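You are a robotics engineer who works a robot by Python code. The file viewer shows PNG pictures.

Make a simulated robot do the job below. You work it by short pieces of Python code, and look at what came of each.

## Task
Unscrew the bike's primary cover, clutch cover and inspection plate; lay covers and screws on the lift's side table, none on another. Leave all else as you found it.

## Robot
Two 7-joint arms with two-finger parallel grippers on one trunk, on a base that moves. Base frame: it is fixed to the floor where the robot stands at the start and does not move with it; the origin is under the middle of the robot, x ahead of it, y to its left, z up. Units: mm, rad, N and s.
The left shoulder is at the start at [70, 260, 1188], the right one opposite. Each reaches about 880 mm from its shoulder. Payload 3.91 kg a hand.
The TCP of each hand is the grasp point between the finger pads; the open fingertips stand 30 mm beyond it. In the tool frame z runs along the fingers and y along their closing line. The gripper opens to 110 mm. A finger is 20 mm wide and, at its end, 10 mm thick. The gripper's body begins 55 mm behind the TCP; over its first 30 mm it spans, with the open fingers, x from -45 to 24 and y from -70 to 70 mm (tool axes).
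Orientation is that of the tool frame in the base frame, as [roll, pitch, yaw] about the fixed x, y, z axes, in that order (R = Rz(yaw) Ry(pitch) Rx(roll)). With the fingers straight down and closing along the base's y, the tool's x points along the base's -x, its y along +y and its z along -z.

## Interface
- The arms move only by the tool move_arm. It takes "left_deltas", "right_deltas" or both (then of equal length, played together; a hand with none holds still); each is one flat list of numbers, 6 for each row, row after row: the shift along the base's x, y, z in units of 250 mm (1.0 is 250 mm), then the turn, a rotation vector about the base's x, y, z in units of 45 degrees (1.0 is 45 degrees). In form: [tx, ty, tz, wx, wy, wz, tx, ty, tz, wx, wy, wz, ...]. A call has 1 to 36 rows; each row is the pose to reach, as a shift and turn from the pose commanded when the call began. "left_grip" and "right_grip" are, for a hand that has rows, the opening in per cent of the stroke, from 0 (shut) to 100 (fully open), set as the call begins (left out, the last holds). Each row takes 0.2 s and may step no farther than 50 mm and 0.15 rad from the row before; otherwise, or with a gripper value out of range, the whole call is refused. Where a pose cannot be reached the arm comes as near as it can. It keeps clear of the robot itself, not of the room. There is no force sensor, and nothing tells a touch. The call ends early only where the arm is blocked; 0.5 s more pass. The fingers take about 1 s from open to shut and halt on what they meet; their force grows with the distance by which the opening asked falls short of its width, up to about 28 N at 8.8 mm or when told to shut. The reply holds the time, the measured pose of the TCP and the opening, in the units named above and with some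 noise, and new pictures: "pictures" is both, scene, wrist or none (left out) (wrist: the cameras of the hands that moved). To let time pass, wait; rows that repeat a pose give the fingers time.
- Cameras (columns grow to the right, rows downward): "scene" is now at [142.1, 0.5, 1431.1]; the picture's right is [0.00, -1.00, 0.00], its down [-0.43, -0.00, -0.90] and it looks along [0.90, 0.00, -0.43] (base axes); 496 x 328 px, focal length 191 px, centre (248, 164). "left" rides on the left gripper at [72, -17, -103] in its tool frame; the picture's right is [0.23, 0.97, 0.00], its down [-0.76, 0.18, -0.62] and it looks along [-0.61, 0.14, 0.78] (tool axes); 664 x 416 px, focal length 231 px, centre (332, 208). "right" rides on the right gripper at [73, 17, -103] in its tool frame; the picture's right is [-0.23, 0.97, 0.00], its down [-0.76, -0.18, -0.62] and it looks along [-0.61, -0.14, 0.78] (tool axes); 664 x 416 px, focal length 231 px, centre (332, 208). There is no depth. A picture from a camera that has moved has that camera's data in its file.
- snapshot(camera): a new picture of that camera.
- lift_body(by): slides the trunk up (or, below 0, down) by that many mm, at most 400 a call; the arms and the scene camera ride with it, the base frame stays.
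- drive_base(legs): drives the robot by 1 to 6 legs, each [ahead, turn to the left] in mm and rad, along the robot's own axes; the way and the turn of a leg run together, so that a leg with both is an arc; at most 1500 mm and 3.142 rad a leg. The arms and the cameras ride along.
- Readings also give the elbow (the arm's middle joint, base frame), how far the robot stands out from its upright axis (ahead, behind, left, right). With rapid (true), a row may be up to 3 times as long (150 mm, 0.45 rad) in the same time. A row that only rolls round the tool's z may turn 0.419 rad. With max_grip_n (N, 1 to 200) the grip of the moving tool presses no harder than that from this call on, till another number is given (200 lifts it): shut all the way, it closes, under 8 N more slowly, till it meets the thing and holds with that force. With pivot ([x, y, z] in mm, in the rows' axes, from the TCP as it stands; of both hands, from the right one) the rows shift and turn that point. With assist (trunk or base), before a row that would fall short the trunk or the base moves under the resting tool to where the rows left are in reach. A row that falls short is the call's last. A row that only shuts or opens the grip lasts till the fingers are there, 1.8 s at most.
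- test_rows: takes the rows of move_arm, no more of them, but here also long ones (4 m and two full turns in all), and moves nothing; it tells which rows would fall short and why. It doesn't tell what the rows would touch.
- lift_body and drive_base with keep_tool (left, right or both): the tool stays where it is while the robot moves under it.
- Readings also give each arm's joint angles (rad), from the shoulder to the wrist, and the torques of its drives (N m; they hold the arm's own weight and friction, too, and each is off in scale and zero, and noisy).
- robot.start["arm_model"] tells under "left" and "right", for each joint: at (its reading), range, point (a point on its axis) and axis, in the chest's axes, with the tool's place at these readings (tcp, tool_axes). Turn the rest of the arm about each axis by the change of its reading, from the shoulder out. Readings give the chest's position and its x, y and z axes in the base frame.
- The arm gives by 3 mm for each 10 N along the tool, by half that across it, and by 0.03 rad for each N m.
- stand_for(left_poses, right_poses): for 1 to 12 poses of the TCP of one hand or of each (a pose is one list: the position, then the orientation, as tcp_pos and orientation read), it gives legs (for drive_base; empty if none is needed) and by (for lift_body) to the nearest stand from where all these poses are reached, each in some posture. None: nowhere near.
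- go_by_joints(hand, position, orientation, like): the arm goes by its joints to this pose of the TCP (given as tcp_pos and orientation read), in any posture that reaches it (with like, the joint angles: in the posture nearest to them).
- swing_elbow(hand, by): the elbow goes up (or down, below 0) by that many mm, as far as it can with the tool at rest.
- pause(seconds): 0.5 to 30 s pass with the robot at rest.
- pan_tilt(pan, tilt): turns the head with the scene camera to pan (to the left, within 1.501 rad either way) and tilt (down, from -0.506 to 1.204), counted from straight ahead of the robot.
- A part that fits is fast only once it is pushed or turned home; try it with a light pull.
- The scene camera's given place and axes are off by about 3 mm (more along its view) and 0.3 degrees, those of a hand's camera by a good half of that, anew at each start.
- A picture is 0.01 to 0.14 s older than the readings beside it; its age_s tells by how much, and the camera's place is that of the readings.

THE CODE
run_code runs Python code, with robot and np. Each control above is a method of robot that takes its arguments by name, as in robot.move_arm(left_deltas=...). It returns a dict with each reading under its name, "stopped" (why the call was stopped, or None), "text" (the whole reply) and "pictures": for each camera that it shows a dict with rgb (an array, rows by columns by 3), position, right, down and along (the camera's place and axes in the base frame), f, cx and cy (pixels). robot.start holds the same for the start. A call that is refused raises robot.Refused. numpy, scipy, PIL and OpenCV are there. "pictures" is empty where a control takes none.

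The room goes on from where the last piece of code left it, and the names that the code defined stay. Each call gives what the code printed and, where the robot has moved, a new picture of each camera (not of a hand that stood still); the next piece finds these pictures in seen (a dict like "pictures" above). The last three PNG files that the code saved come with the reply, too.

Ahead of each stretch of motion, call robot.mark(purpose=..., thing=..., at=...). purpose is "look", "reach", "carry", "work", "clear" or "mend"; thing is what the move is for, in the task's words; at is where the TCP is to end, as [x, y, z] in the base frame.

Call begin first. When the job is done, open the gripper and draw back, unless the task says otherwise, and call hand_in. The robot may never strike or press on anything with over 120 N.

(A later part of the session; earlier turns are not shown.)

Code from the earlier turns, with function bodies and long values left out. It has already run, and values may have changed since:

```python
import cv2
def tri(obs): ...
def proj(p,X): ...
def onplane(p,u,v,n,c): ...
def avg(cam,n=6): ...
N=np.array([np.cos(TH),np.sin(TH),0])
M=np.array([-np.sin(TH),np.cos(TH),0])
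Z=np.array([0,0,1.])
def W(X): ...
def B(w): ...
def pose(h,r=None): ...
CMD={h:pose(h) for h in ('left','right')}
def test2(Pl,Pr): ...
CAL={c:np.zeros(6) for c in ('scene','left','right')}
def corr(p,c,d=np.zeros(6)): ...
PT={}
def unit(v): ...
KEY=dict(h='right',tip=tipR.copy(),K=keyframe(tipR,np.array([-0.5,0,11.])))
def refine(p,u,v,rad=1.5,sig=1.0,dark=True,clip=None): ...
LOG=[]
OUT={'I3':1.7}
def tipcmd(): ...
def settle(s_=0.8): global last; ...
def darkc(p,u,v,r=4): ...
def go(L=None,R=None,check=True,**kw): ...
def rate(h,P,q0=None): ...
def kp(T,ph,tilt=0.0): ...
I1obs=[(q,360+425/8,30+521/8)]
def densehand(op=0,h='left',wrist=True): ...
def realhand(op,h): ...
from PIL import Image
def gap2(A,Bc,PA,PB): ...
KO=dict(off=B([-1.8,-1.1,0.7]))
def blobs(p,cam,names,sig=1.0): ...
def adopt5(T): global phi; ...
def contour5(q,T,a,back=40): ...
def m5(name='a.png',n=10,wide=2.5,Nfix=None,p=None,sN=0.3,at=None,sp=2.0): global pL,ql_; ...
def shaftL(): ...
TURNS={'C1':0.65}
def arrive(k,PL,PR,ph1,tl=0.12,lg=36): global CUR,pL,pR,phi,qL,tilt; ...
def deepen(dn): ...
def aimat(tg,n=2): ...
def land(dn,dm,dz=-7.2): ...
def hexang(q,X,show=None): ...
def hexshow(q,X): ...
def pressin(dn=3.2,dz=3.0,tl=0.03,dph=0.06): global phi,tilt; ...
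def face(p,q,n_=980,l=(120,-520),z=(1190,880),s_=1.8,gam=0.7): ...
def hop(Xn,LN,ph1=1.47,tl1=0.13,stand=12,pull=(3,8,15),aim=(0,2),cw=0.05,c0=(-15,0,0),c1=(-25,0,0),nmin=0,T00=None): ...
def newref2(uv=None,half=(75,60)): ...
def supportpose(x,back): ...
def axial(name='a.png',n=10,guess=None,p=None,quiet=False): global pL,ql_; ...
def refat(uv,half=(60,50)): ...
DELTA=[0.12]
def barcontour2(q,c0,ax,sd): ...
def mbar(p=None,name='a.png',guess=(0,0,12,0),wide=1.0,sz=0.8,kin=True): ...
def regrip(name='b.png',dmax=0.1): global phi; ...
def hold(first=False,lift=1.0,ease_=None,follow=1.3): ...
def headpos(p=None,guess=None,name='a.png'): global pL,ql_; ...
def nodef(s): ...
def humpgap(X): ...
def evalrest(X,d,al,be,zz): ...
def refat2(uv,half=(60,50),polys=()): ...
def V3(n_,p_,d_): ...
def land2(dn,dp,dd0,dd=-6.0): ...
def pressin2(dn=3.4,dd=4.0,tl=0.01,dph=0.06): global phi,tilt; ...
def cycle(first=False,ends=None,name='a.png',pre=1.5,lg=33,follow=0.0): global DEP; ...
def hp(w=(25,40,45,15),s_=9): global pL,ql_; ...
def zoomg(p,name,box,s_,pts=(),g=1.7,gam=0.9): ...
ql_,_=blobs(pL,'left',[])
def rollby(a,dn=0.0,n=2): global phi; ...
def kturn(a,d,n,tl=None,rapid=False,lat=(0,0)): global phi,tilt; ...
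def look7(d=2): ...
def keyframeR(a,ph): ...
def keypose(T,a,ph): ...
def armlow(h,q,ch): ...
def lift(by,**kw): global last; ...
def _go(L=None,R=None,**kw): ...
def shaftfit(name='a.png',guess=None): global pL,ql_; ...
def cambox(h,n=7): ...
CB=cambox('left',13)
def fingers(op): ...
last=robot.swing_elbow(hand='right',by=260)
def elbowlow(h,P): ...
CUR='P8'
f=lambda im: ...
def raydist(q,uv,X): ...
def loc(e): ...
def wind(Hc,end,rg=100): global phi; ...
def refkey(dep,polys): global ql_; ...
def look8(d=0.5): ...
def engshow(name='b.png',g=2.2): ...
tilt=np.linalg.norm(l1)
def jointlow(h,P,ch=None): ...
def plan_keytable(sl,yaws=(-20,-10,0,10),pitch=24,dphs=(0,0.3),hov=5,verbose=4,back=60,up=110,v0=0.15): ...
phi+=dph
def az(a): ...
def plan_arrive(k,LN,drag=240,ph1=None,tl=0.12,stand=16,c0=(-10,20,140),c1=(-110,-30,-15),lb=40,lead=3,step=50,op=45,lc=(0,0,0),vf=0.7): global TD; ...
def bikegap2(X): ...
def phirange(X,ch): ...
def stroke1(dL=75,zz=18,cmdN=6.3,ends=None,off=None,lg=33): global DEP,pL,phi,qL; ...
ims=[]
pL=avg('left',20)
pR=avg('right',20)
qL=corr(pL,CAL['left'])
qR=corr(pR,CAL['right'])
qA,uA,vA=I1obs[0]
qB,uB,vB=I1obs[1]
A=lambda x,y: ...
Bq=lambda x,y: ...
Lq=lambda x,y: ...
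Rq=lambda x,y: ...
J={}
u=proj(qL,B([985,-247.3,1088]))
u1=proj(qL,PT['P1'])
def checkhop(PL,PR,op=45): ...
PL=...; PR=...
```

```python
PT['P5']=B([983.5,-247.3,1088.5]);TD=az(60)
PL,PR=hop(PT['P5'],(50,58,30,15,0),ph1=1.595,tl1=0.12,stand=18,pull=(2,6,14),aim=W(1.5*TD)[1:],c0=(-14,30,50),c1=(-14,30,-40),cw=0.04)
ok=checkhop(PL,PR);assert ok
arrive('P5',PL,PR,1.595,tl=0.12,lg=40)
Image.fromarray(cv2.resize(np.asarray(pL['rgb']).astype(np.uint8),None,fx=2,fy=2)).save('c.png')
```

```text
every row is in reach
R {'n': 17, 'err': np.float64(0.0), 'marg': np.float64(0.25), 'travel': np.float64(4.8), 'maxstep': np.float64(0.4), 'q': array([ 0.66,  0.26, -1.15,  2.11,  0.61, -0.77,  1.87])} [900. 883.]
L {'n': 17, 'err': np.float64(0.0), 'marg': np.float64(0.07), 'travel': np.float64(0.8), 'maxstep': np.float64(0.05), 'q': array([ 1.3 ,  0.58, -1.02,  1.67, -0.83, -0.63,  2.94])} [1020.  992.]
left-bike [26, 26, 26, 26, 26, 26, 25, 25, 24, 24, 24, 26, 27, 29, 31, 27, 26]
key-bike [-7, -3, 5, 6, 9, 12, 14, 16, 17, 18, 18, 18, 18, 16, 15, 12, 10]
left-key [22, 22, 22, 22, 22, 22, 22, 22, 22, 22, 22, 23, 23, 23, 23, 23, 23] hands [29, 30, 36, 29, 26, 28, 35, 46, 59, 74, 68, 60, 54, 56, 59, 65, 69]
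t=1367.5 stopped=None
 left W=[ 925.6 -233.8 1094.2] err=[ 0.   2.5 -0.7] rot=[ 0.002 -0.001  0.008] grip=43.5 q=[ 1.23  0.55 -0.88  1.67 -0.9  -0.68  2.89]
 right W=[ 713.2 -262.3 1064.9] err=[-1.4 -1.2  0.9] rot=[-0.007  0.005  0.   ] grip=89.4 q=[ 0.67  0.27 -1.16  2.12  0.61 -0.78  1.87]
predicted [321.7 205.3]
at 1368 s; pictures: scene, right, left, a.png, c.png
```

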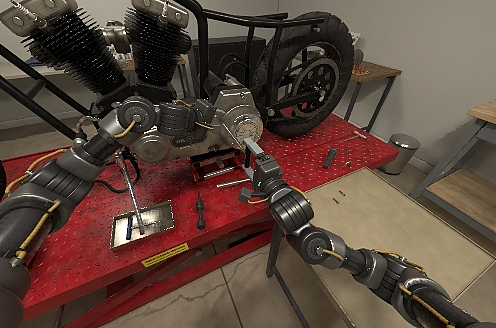

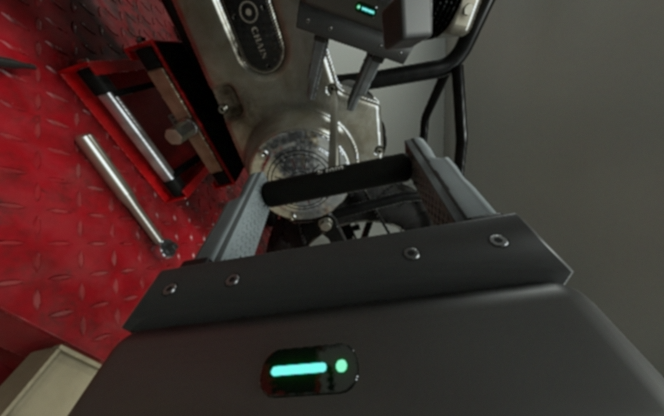

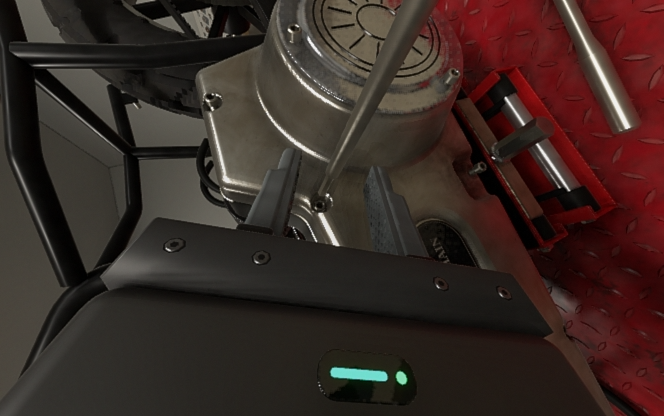

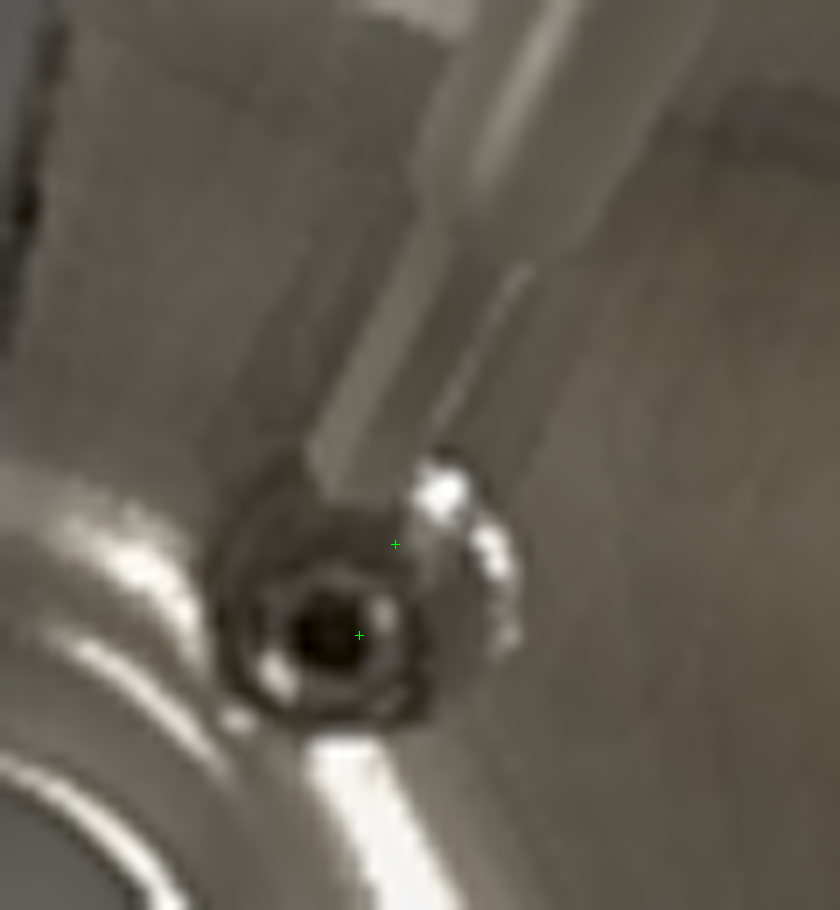

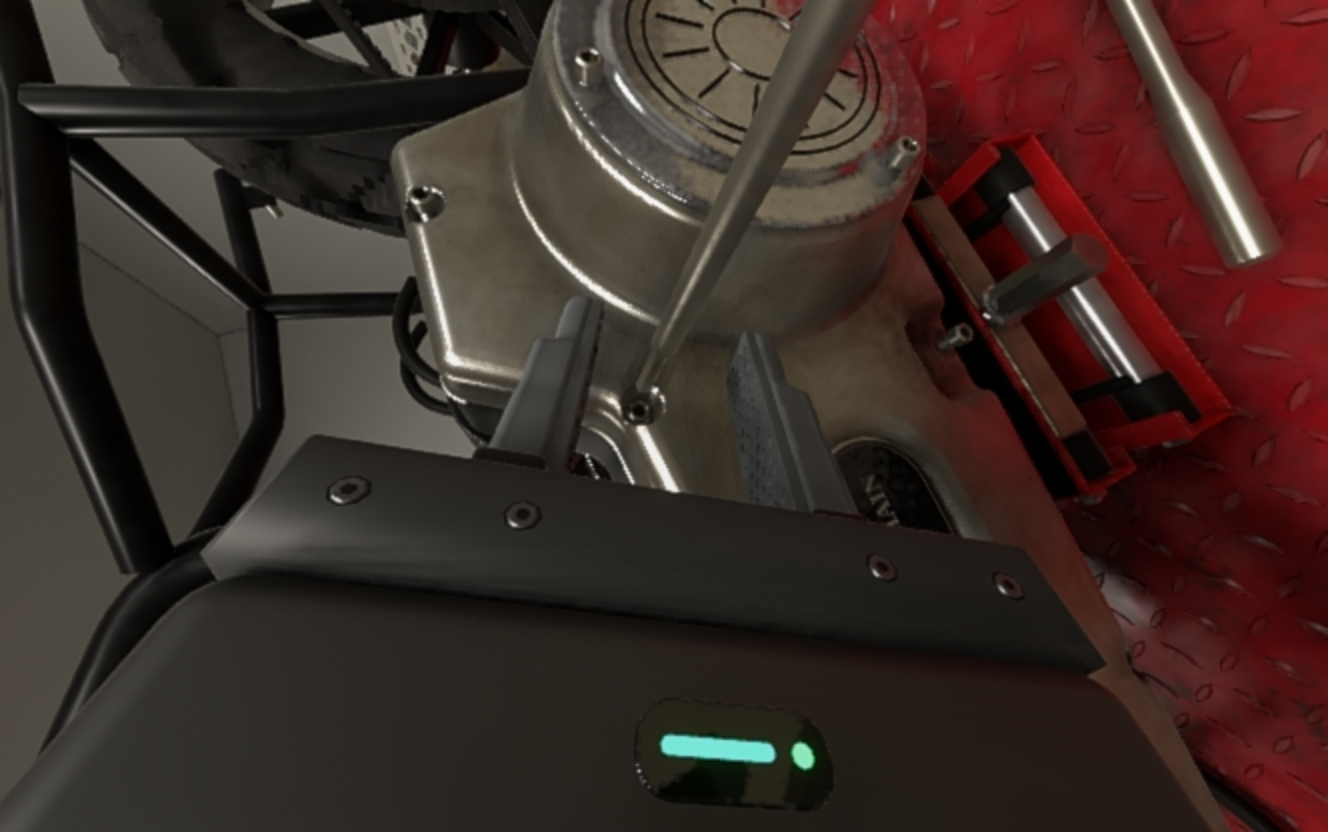

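```python
c=darkc(pL,*refine(pL,319.5,205.3,rad=1.0,sig=2.0),r=5);print(c)
qprev=corr(LOG[-1]['V']['left'],CAL['left']);X,res=tri([(qprev,94.3,267.2),(qL,*c)]);print(W(X).round(1),res)
PT['P5']=B([984.5,-247.3,1089.3])
def polys5(): return [[(200,120),(225,85),(250,70),(262,100),(296,145),(270,165),(250,195),(215,195)],[(303,196),(311,196),(313,213),(330,213),(342,243),(303,238)]]
refat2(tuple(c),polys=polys5());KO['off']=np.zeros(3)
e=m5(p=pL,wide=6,sp=6,at=[-19.5,*W(tipcmd()-PT[CUR])[1:]]);print(loc(e))
pR=avg('right',20);qR=corr(pR,CAL['right']);u=proj(qR,PT[CUR]);zoomg(pR,'c.png',(int(u[0])-20,int(u[1])-18,int(u[0])+20,int(u[1])+26),20,pts=[u,proj(qR,tipcmd())],g=1.8)
```

```text
[319.525 205.518]
[ 985.3 -248.6 1089.7] [array([0.2, 0.6]), array([-0.1, -0.5])]
ref shift [-1.  -0.5]
mask 4065
t 1367.5 phi 1.59 tip [-19.52  -2.86   0.16] cmd [-19.    0.7   0.5] axis [0.051 0.097] score 37 err [-1.4 -1.2  0.9] scale 0.00 tq [12.45, -3.76, 3.84, 5.22, 1.02, 0.98, 0.25]
[-19.52   2.56  -1.29]
at 1368 s; pictures: b.png, a.png, c.png
```

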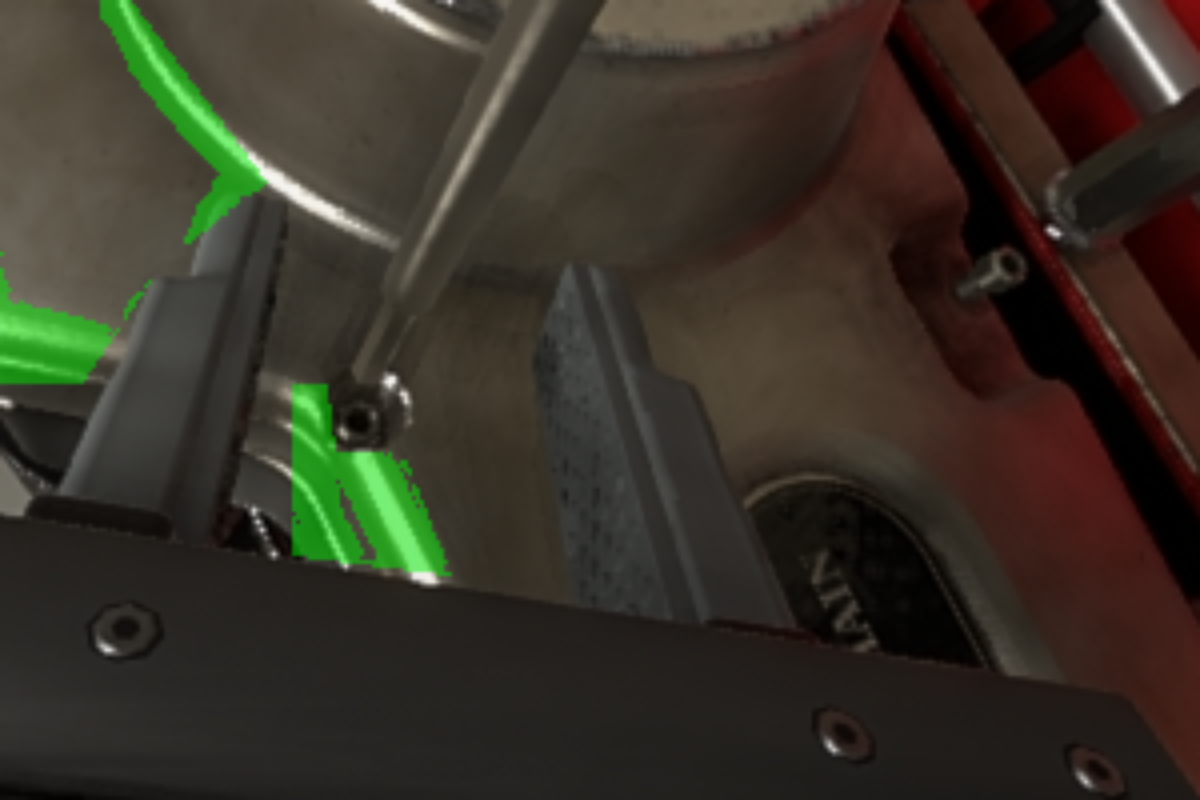

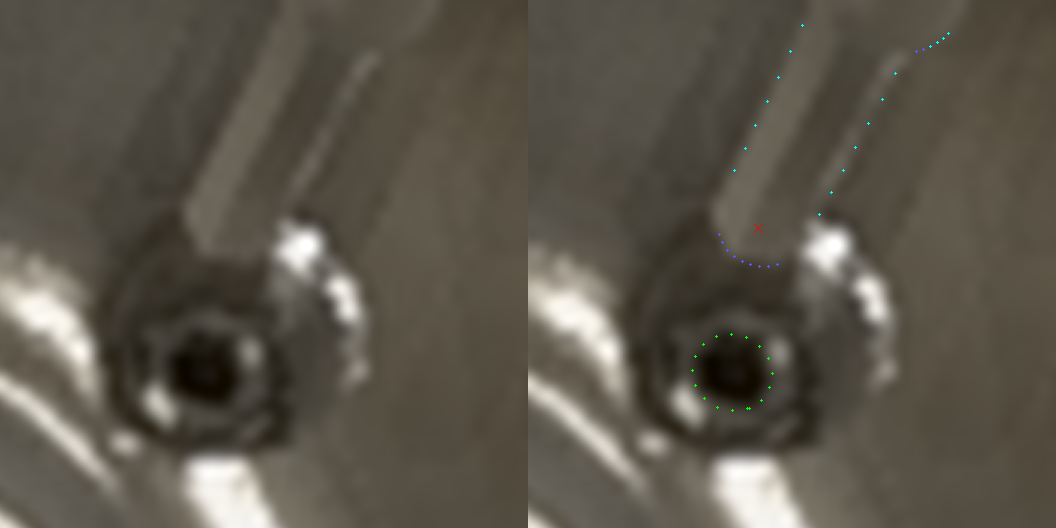

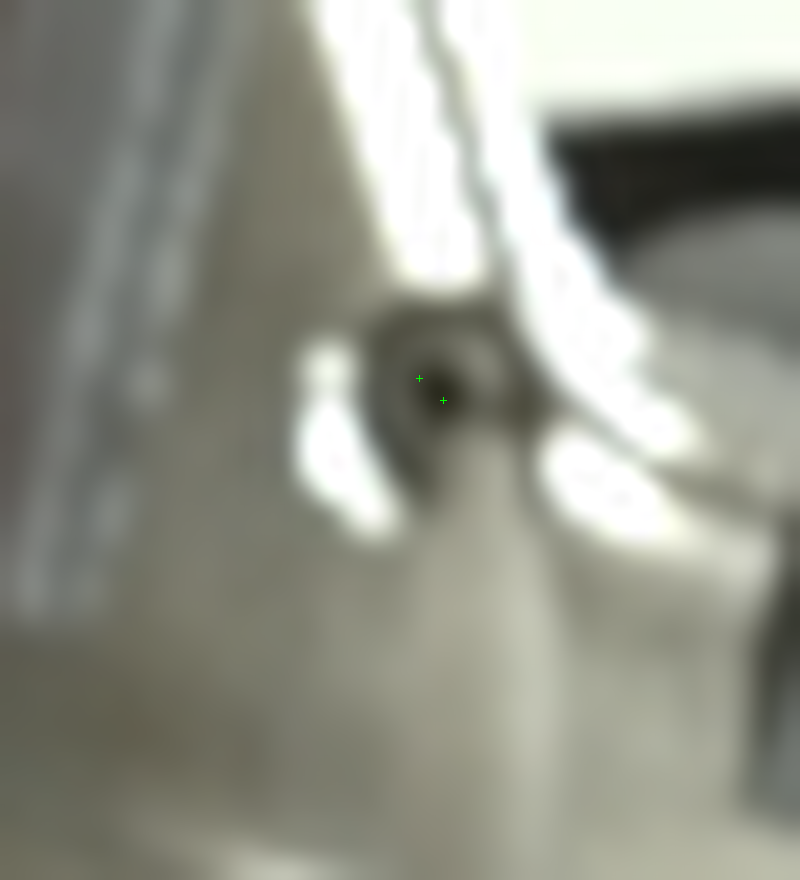

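```python
refat2(tuple(c),polys=[[(200,120),(225,85),(250,70),(262,100),(292,140),(272,140),(258,170),(246,195),(215,195)],[(303,196),(311,196),(313,213),(330,213),(342,240),(303,236)]])
e=m5(p=pL,wide=1.5,sp=6,at=[-19.8,-2.8,0.2],name=None)
aimat(W(-4.5*N+1.5*TD),4);e=m5(at=W(-4.5*N+1.5*TD),wide=3,sp=3);print(loc(e))
```

```text
ref shift [-1.  -0.5]
mask 3718
t 1367.5 phi 1.59 tip [-19.82  -2.78   0.26] cmd [-19.    0.7   0.5] axis [0.051 0.097] score 37 err [-1.4 -1.2  0.9] scale 0.00 tq [12.45, -3.76, 3.84, 5.22, 1.02, 0.98, 0.25]
tip in tool [ -2.5   0.8 252.4]
t 1369.3 phi 1.59 tip [-4.52  1.61  1.01] cmd [-3.7  0.8  1.3] axis [0.068 0.099] score 39 err [-1.  -1.2  1.6] scale 0.05 tq [12.95, -3.73, 4.14, 4.97, 1.25, 1.03, 0.27]
[-4.52 -0.89  1.68]
at 1369 s; pictures: scene, right, b.png, a.png
```

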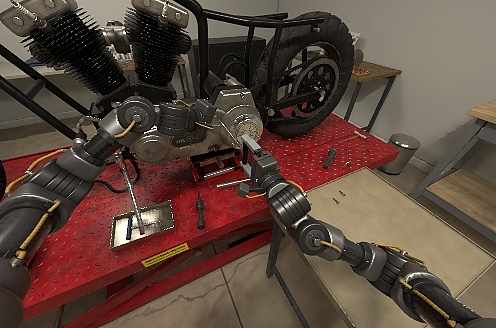

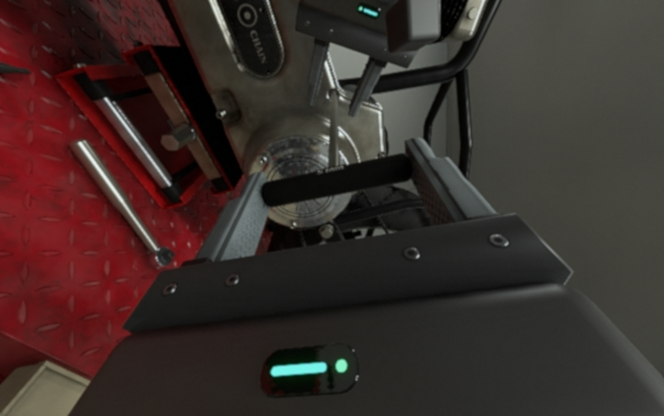

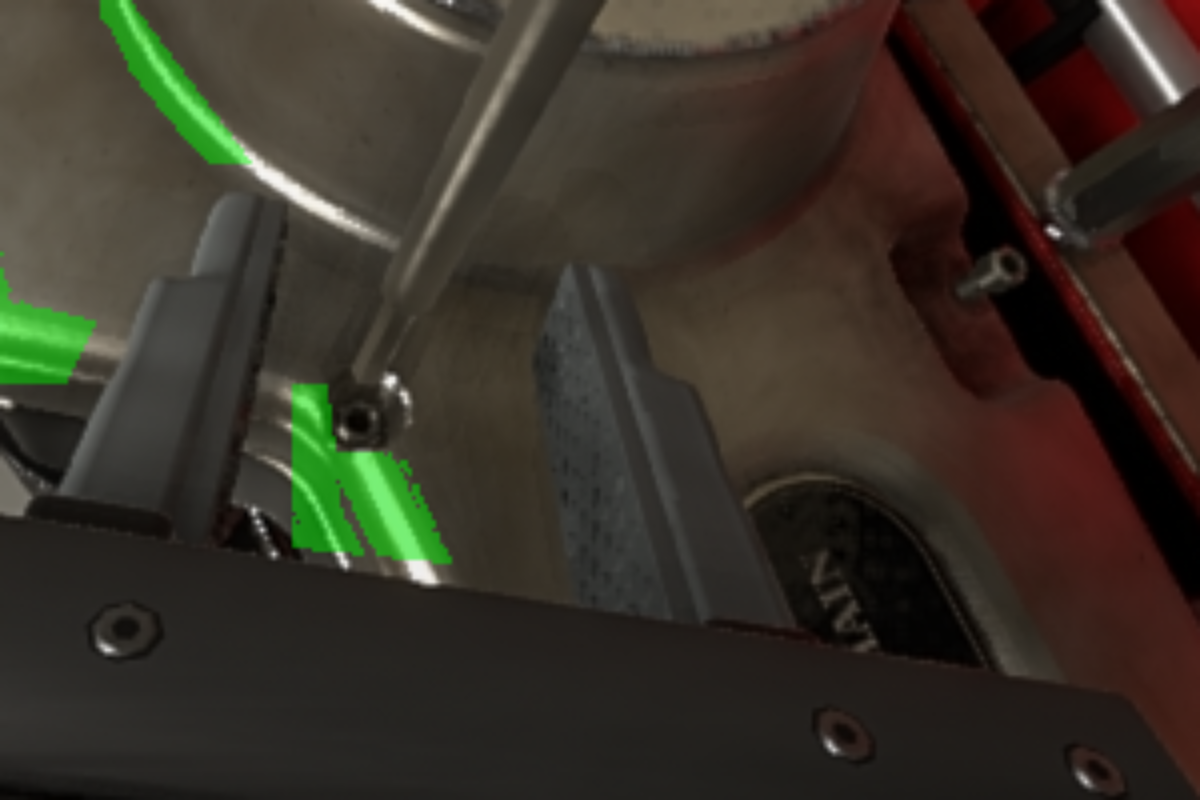

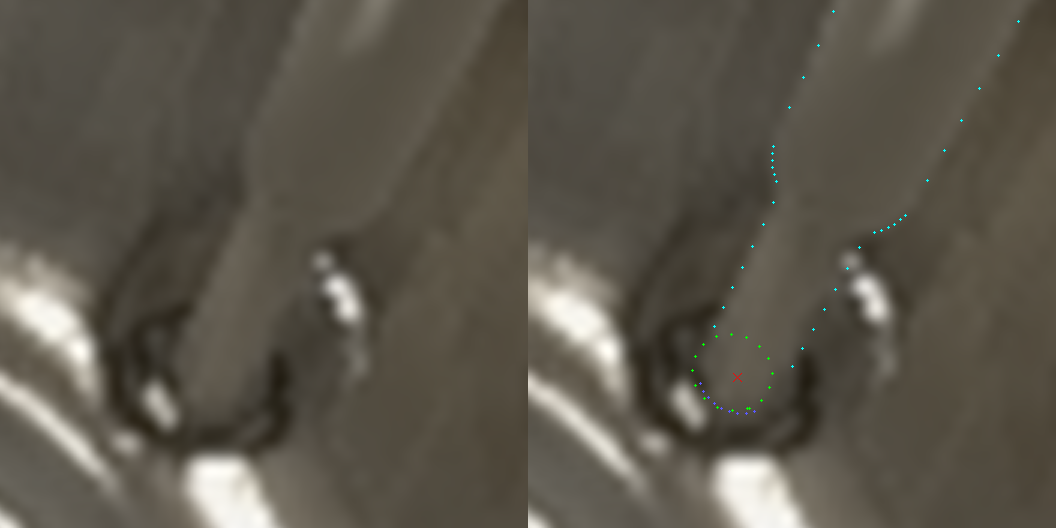

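```python
robot.mark(purpose='work',thing='primary cover screw',at=[float(x) for x in kp(PT[CUR],0.0)[0]])
KO['off']=np.zeros(3)
T0=tipcmd();go(R=[kp(T0+V3(*d),phi,tilt) for d in ([1.2,0.4,-0.1],[3.2,0.7,-0.2],[4.4,0.7,-0.2])],quiet=True);settle(0.5);e=m5(at=W(1.5*TD-0.5*N),wide=3,sp=3);print(loc(e))
```

```text
t 1370.7 phi 1.59 tip [-0.52  1.22  0.96] cmd [0.7 0.  1.5] axis [0.068 0.099] score 41 err [-1.3 -1.   1.6] scale 0.03 tq [13.3, -3.22, 4.18, 5.14, 1.24, 0.98, 0.27]
[-0.52 -0.58  1.44]
at 1371 s; pictures: scene, right, a.png
```

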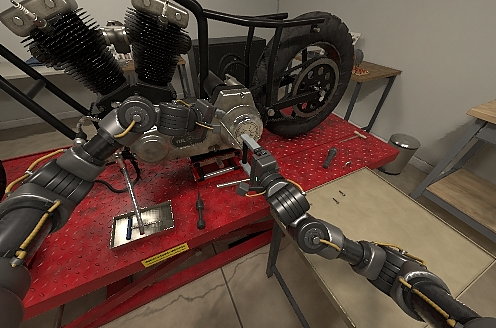

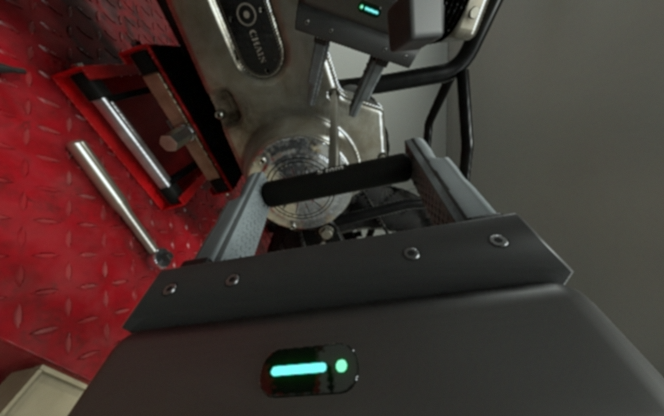

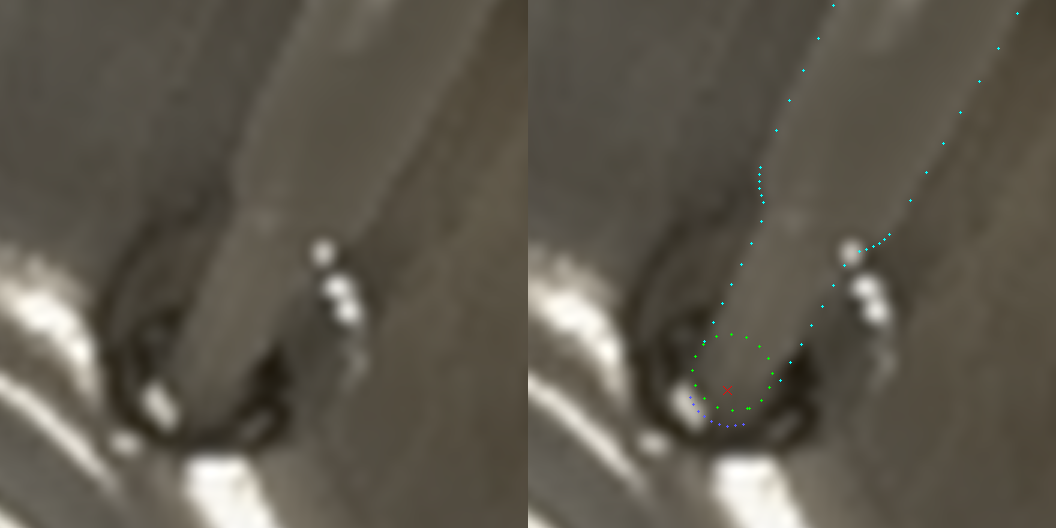

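```python
T0=tipcmd();go(R=[kp(T0+V3(1.6,0.3,-0.1),phi,tilt)],quiet=True);settle(0.5);e=m5(at=W(1.5*TD+0.3*N),wide=2,sp=3,name=None);print(loc(e))
en=W(pose('right')[0]-CMD['right'][0])[0]
if en<-2.1:
    T0=tipcmd();go(R=[kp(T0+V3(*d),phi,tilt) for d in ([0,0,-0.8],[0.2,0,-3],[0.3,0,-5],[0.3,0,-6.8])],quiet=True);settle(0.5);e=m5(at=[0.8,0,0],wide=4,sp=4);print(loc(e))
```

```text
t 1371.8 phi 1.59 tip [0.27 0.86 1.32] cmd [ 2.3 -0.3  1.5] axis [0.068 0.101] score 39 err [-2.2 -0.8  2.2] scale -0.02 tq [13.25, -3.76, 4.31, 4.89, 1.31, 1.05, 0.28]
[ 0.27 -0.08  1.57]
t 1373.3 phi 1.59 tip [ 0.77  0.11 -0.5 ] cmd [ 2.6 -3.7 -4.3] axis [0.08  0.117] score 41 err [-1.6 -0.6  1.8] scale -0.07 tq [12.06, -2.62, 3.74, 4.1, 1.22, 0.36, 0.28]
[ 0.77 -0.35 -0.38]
at 1373 s; pictures: scene, right, a.png
```

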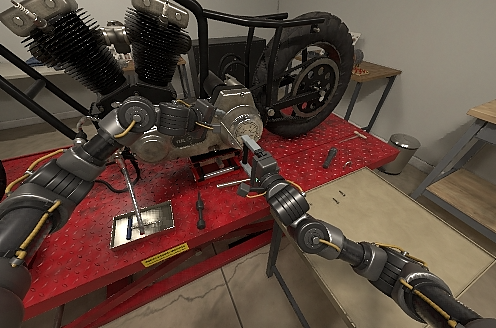

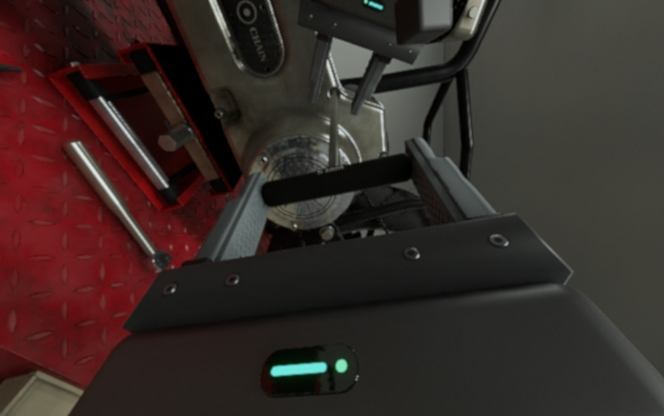

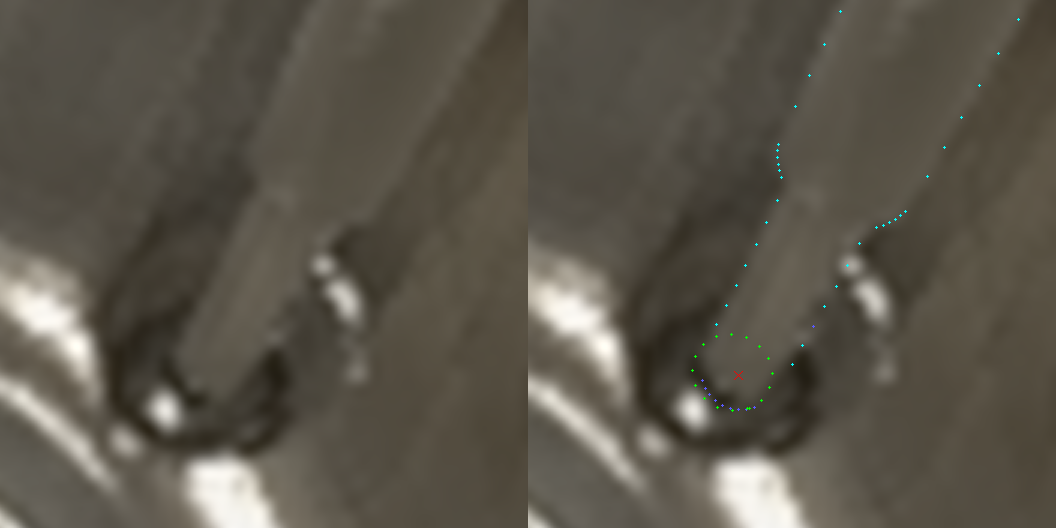

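```python
T0=tipcmd();P=[kp(T0+V3(dn,0,dd),phi-0.03*dd/4.8,t) for dn,dd,t in ((0.7,0.3,0.105),(1.4,0.9,0.08),(2.2,2.1,0.05),(3.3,3.6,0.02),(4.4,4.8,0.0))]
go(R=P,quiet=True);tilt=0.0;phi-=0.03;settle(0.5);e=m5(at=[4.5,0,0],wide=3,sp=3,sN=0.5);print(loc(e));x=shaftL()
```

```text
t 1375.8 phi 1.56 tip [ 4.42  0.35 -0.44] cmd [ 7.  -1.3 -0.2] axis [ 0.008 -0.003] score 40 err [-2.   0.   0.9] scale 0.05 tq [14.06, -4.99, 3.64, 4.86, 0.22, 1.21, 0.3]
[ 4.42 -0.52 -0.2 ]
shaft in left tool [ 0.  -0.6 17.8] [-0.847  0.     0.532] tip is 54 ahead
at 1376 s; pictures: scene, right, a.png
```

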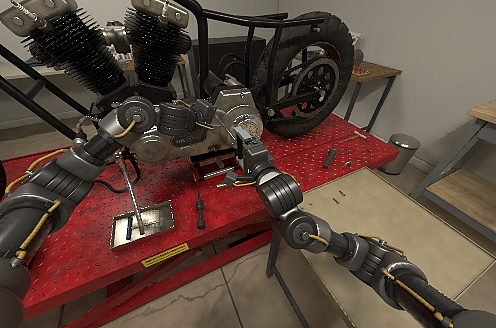

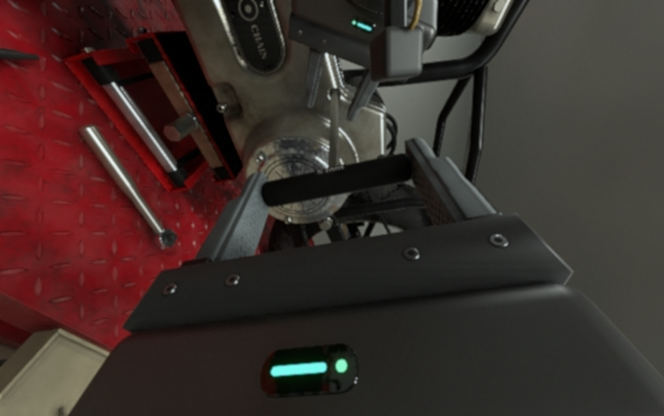

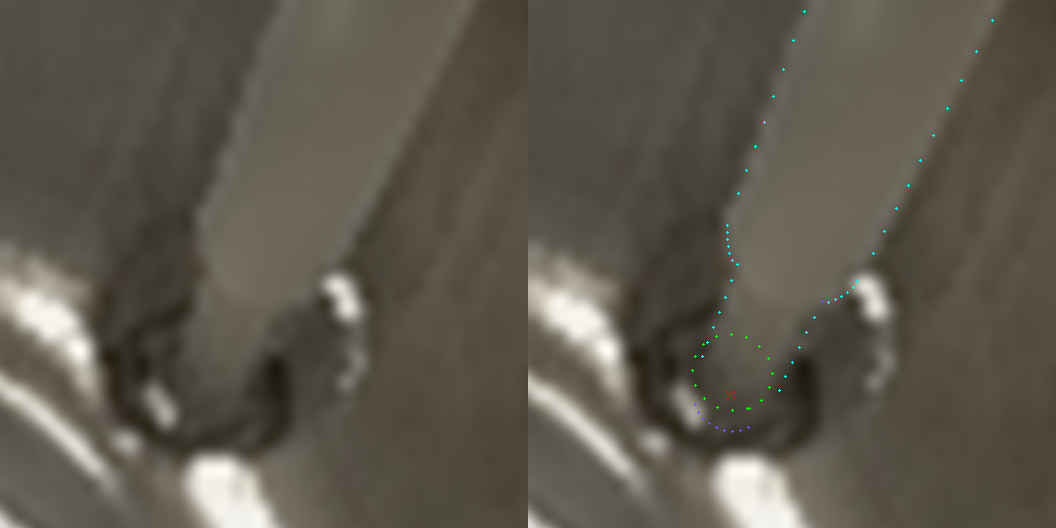

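```python
adopt5(tipcmd()+B([-0.3,1.0,0.1]));DEP=4.4
stroke1(dL=73,cmdN=6.6)
```

```text
tip in tool [ -1.5   0.9 252.1]
left moves [-19.1  -0.1   0.6] gap 31.0
-3.25 {'n': 17, 'err': np.float64(0.0), 'marg': np.float64(0.12), 'travel': np.float64(4.6), 'maxstep': np.float64(0.3), 'q': array([ 1.5 ,  0.17, -2.13,  2.04,  1.36, -1.16, -2.59])} [26, 17, 8, 5, 7, 21, 34, 46, 40, 27, 16, 9, 6, 6, 10, 19, 23] [ 927. 1026.]
Traceback (most recent call last):
  File "code582", line 2, in <module>
    stroke1(dL=73,cmdN=6.6)
    ~~~~~~~^^^^^^^^^^^^^^^^
  File "code569", line 12, in stroke1
    assert min(g)>5
           ^^^^^^^^
AssertionError
at 1376 s; pictures: scene
```

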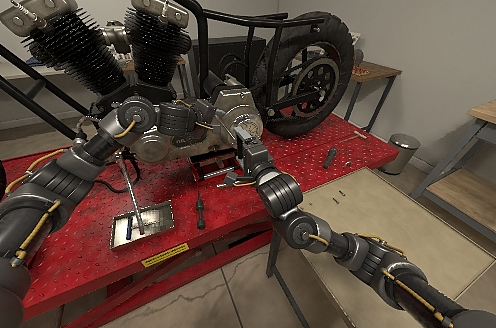

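```python
stroke1(dL=69,cmdN=6.6)
```

```text
left moves [-15.1  -0.1   0.6] gap 29.0
-3.25 {'n': 17, 'err': np.float64(0.0), 'marg': np.float64(0.12), 'travel': np.float64(4.6), 'maxstep': np.float64(0.3), 'q': array([ 1.5 ,  0.17, -2.13,  2.04,  1.36, -1.16, -2.59])} [27, 18, 11, 8, 9, 23, 35, 47, 41, 29, 19, 12, 9, 10, 12, 21, 25] [ 927. 1026.]
t=1380.1 stopped=None
 left W=[ 911.1 -234.8 1094.9] err=[ 0.6  1.7 -0.6] rot=[ 0.003 -0.     0.008] grip=36.6 q=[ 1.19  0.52 -0.82  1.71 -0.97 -0.74  2.9 ]
 right W=[ 736.5 -249.9 1090.7] err=[-1.5 -2.3  0.9] rot=[-0.003 -0.     0.013] grip=89.4 q=[ 1.42  0.22 -2.01  2.06  1.22 -1.12 -2.59]
 bar [-0.5 -1.  16.7] turn 0.008 score 37;[318.953 212.519]
at 1380 s; pictures: scene, right, left, b.png, c.png, a.png
```

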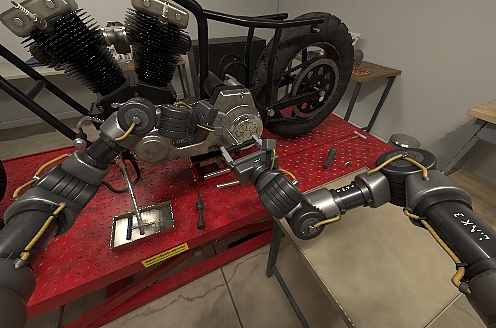

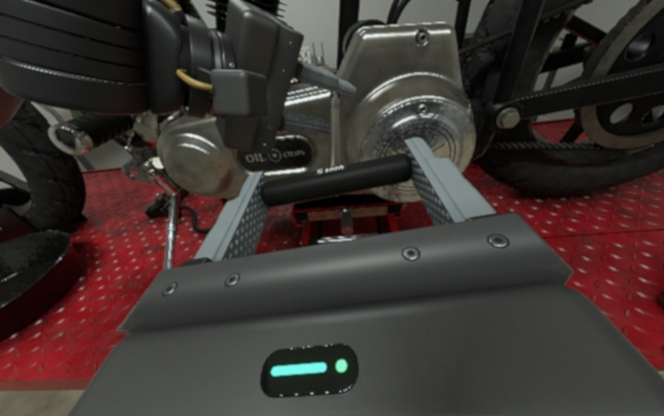

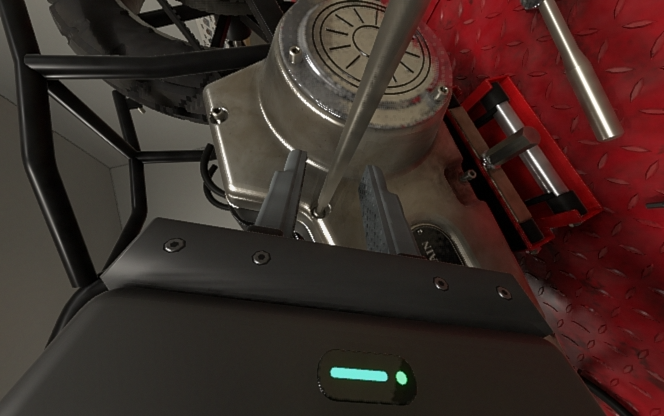

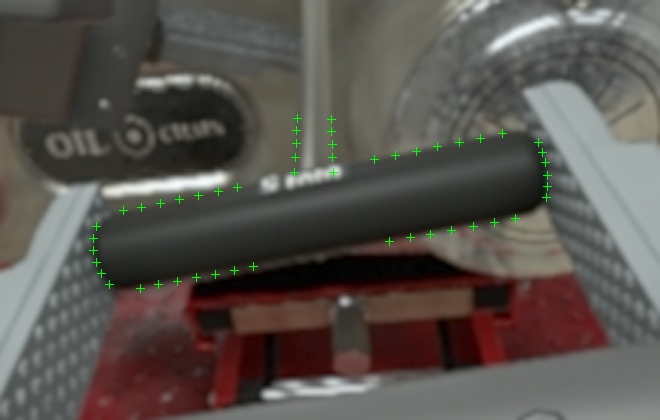

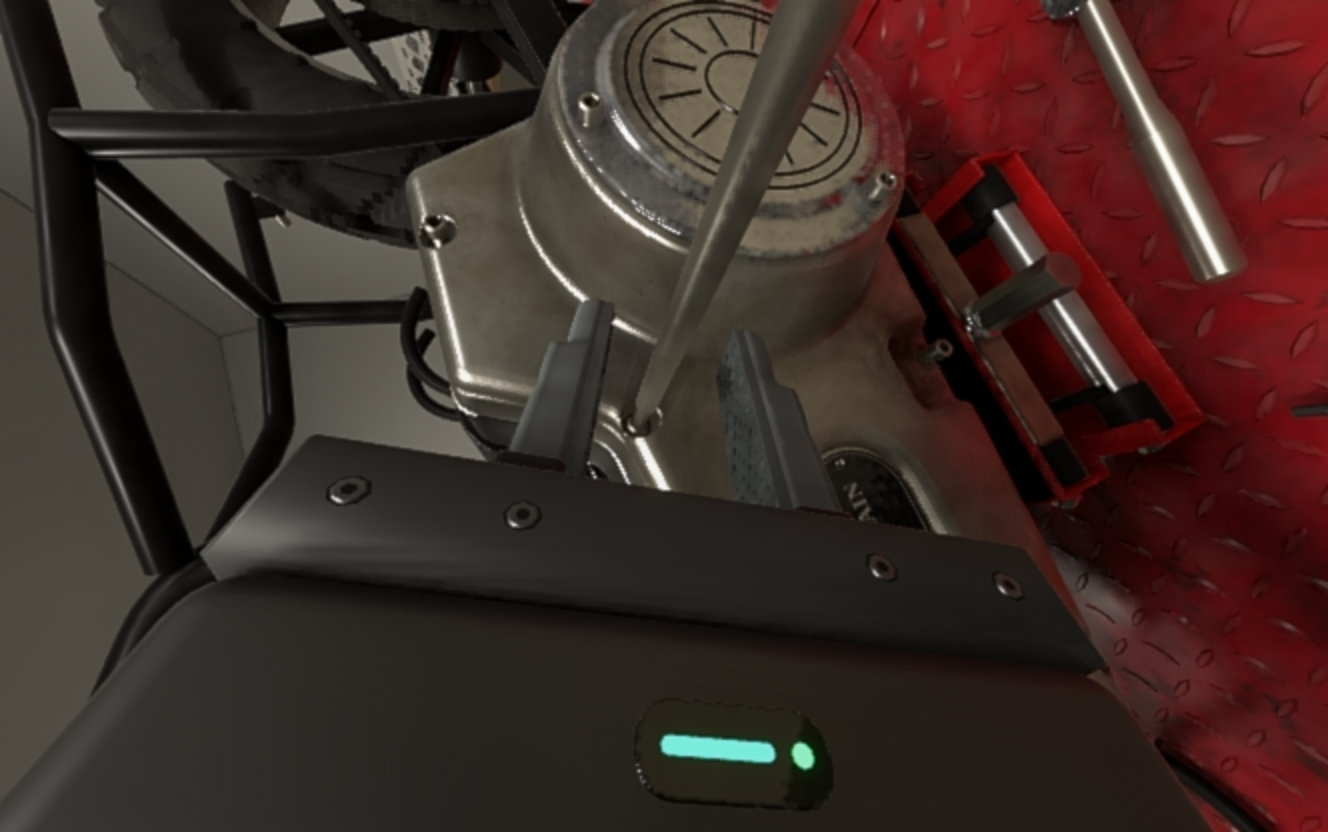

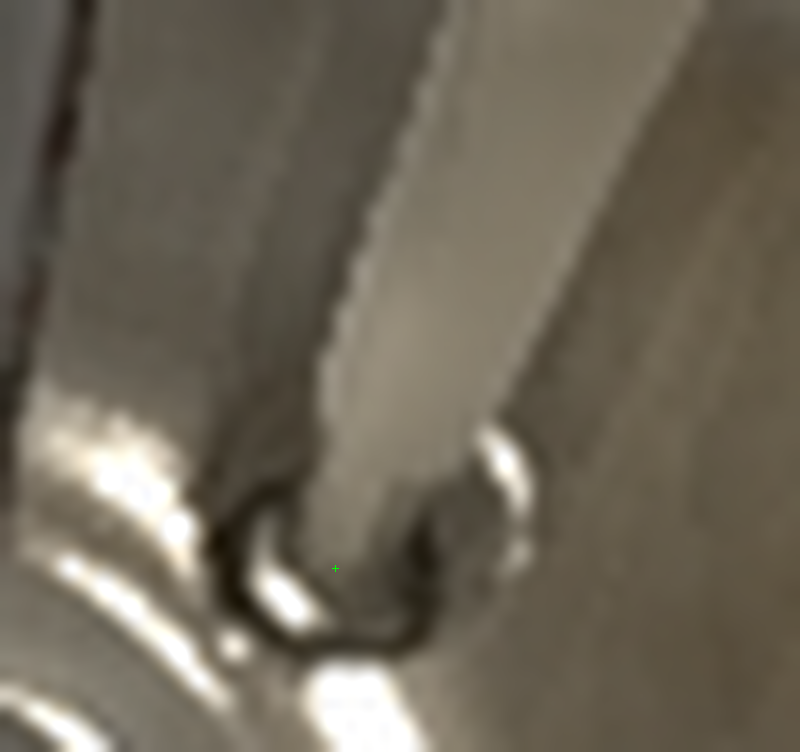

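```python
refkey(3.4,[[(203,110),(225,90),(255,85),(266,115),(292,145),(275,150),(262,175),(250,200),(222,200)],[(304,205),(311,205),(313,220),(328,220),(336,242),(304,238)]])
DEP=axial(guess=3.4,p=pL);D0=3.5;T00=TURNS[CUR]
def cycles(k,first=False,pre=1.3,tol=1.3):
    global DEP
    for i in range(k):
        cycle(first and i==0,pre=pre);ex=D0-1.25*(TURNS[CUR]-T00);print('expected %.1f'%ex)
        assert 88<last['right_gripper_width']<91 and abs(DEP-ex)<tol,(DEP,ex)
        DEP=0.5*(DEP+ex)
DEP=3.5;cycles(3,True)
```

```text
key [ 3.4 -0.4 -0.5] 41
ref shift [ 0.3 -0.6]
mask 3426
t 1380.1 turns 0.77 tip [ 3.84 -0.04  4.23] score 47 cmdN 5.6 errR [-1.5 -2.3  0.9] grips 36.6 89.4
shaft in left tool [ 0.  -0.  17.5] [-0.846  0.013  0.533] tip is 69 ahead
 bar [-2.1 -1.8 16.3] turn 0.008 score 40; sag [ 0.3 -1.7] bar [-0.7 -1.  18.3] turn 0.046 score 40;grip 89.5 tip in tool [  1.6   0.5 252.6] [  1.    3.3 252.1]
t 1394.0 turns 1.76 tip [2.31 0.17 3.62] score 47 cmdN 4.2 errR [-3.9 -1.4  1.7] grips 36.5 89.1
phi -3.25 [ 1.41  0.23 -1.98  2.07  1.18 -1.14 -2.59]
expected 2.3
 bar [-2.8 -2.  17.1] turn 0.048 score 35; sag [ 0.5 -2.2] bar [ 0.3 -0.4 16.7] turn -0.006 score 38;grip 89.5 tip in tool [  2.2   0.6 252.6] [  1.1   1.8 251.3]
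t 1407.4 turns 2.76 tip [-1.25  0.27  0.67] score 45 cmdN 3.0 errR [-1.3 -0.6  1.2] grips 36.6 89.3
phi -3.23 [ 1.33  0.24 -1.9   2.07  1.16 -1.12 -2.65]
expected 1.0
Traceback (most recent call last):
  File "code584", line 9, in <module>
    DEP=3.5;cycles(3,True)
            ~~~~~~^^^^^^^^
  File "code584", line 7, in cycles
    assert 88<last['right_gripper_width']<91 and abs(DEP-ex)<tol,(DEP,ex)
           ^^^^^^^^^^^^^^^^^^^^^^^^^^^^^^^^^^^^^^^^^^^^^^^^^^^^^
AssertionError: (np.float64(-1.246886553165409), np.float64(1.003179071418098))
at 1407 s; pictures: scene, right, b.png, a.png
```

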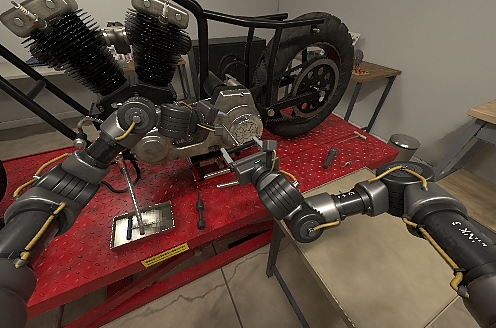

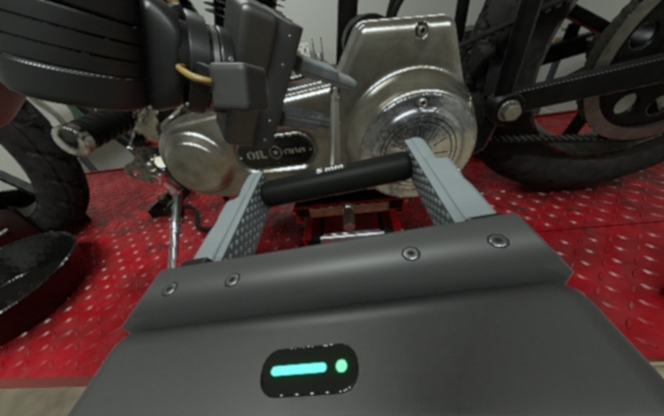

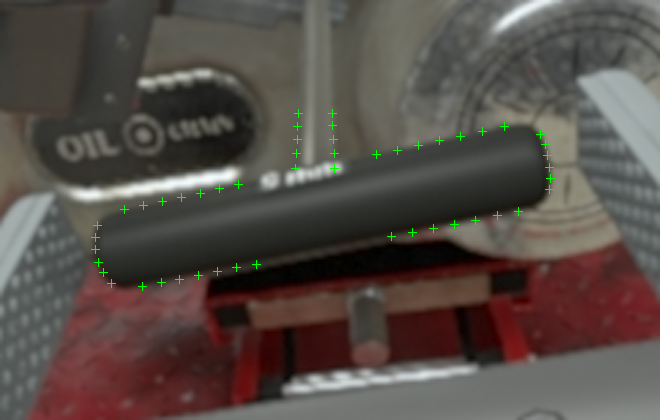

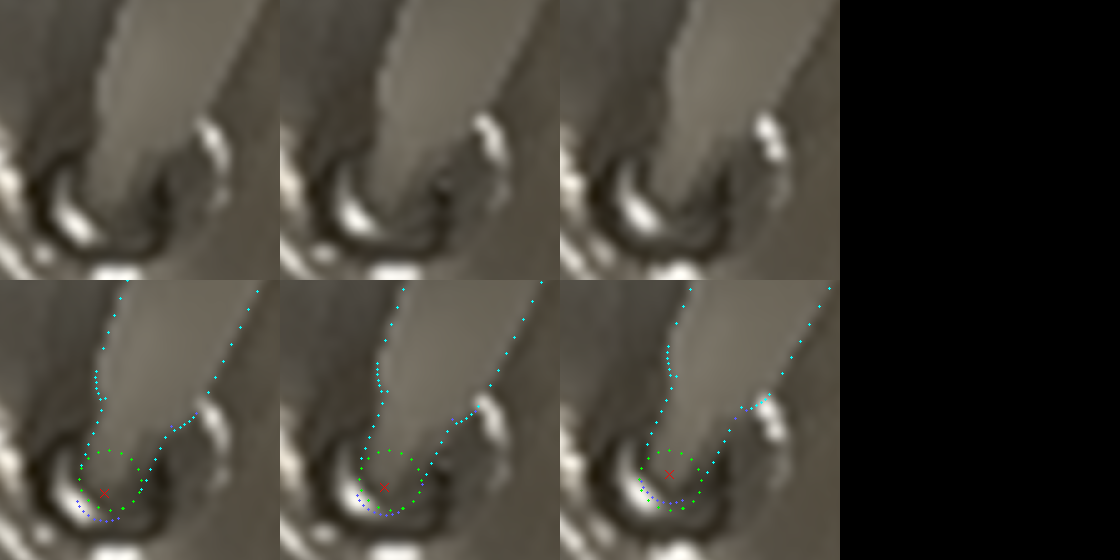

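```python
pL=avg('left',30);ql_,_=blobs(pL,'left',[]);X=PT[CUR];pt,Rt=CMD['right'];ctr=pt+Rt@KEY['ctr'];u=proj(ql_,X);box=(int(u[0])-12,int(u[1])-20,int(u[0])+18,int(u[1])+9)
ims=[zoomg(LOG[-3]['V']['left'],None,box,13,g=2.2),zoomg(pL,None,box,13,g=2.2)]
for d in (1.0,-1.2):
    T=X+d*N;uv,nn,K=contour5(ql_,T,unit(T-ctr));ims.append(zoomg(pL,None,box,13,g=2.2,pts=uv[::2]))
Image.fromarray(np.hstack(ims)).save('a.png')
```

```text
at 1407 s; pictures: a.png
```

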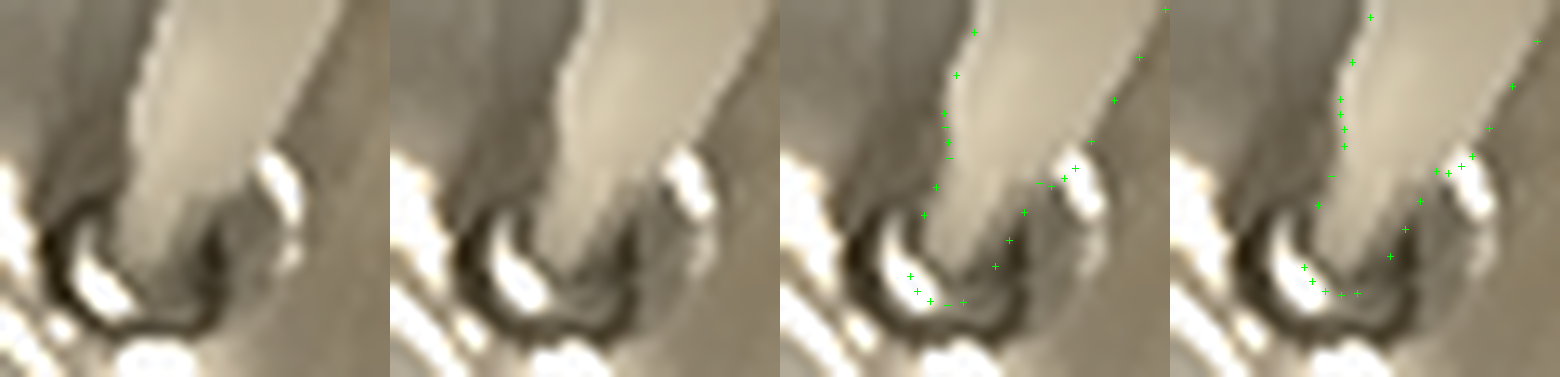

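```python
def cycles(k,first=False,pre=1.3,tol=2.6):
    global DEP
    for i in range(k):
        cycle(first and i==0,pre=pre);ex=D0-1.25*(TURNS[CUR]-T00);print('expected %.1f'%ex)
        assert 88<last['right_gripper_width']<91 and abs(DEP-ex)<tol,(DEP,ex)
        DEP=ex+np.clip(0.4*(DEP-ex),-0.6,0.6)
DEP=0.6;cycles(3,pre=1.5)
```

```text
bar [-1.8 -1.2 16.2] turn -0.005 score 38; sag [-0.2 -2.1] bar [ 0.4 -1.5 18.4] turn -0.007 score 40;grip 89.4 tip in tool [  2.1  -0.1 252.6] [  1.5   1.6 252.6]
t 1420.0 turns 3.77 tip [-0.55  0.16  0.89] score 42 cmdN 1.5 errR [-2.5 -1.5  0.1] grips 36.3 89.4
phi -3.25 [ 1.34  0.24 -1.92  2.08  1.21 -1.12 -2.71]
expected -0.3
Traceback (most recent call last):
  File "code586", line 7, in <module>
    DEP=0.6;cycles(3,pre=1.5)
            ~~~~~~^^^^^^^^^^^
  File "code586", line 4, in cycles
    cycle(first and i==0,pre=pre);ex=D0-1.25*(TURNS[CUR]-T00);print('expected %.1f'%ex)
    ~~~~~^^^^^^^^^^^^^^^^^^^^^^^^
  File "code459", line 6, in cycle
    hold(first,follow=follow);regrip();e0=max(phi+DELTA[0]-2*np.pi-0.02,PMIN[0])
    ~~~~^^^^^^^^^^^^^^^^^^^^^
  File "code433", line 48, in hold
    if not 7.3<last['left_gripper_width']<9.5: raise RuntimeError('left grip %.1f'%last['left_gripper_width'])
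                                               ^^^^^^^^^^^^^^^^^^^^^^^^^^^^^^^^^^^^^^^^^^^^^^^^^^^^^^^^^^^^^^^
RuntimeError: left grip 7.1
at 1422 s; pictures: scene, left, b.png, a.png
```

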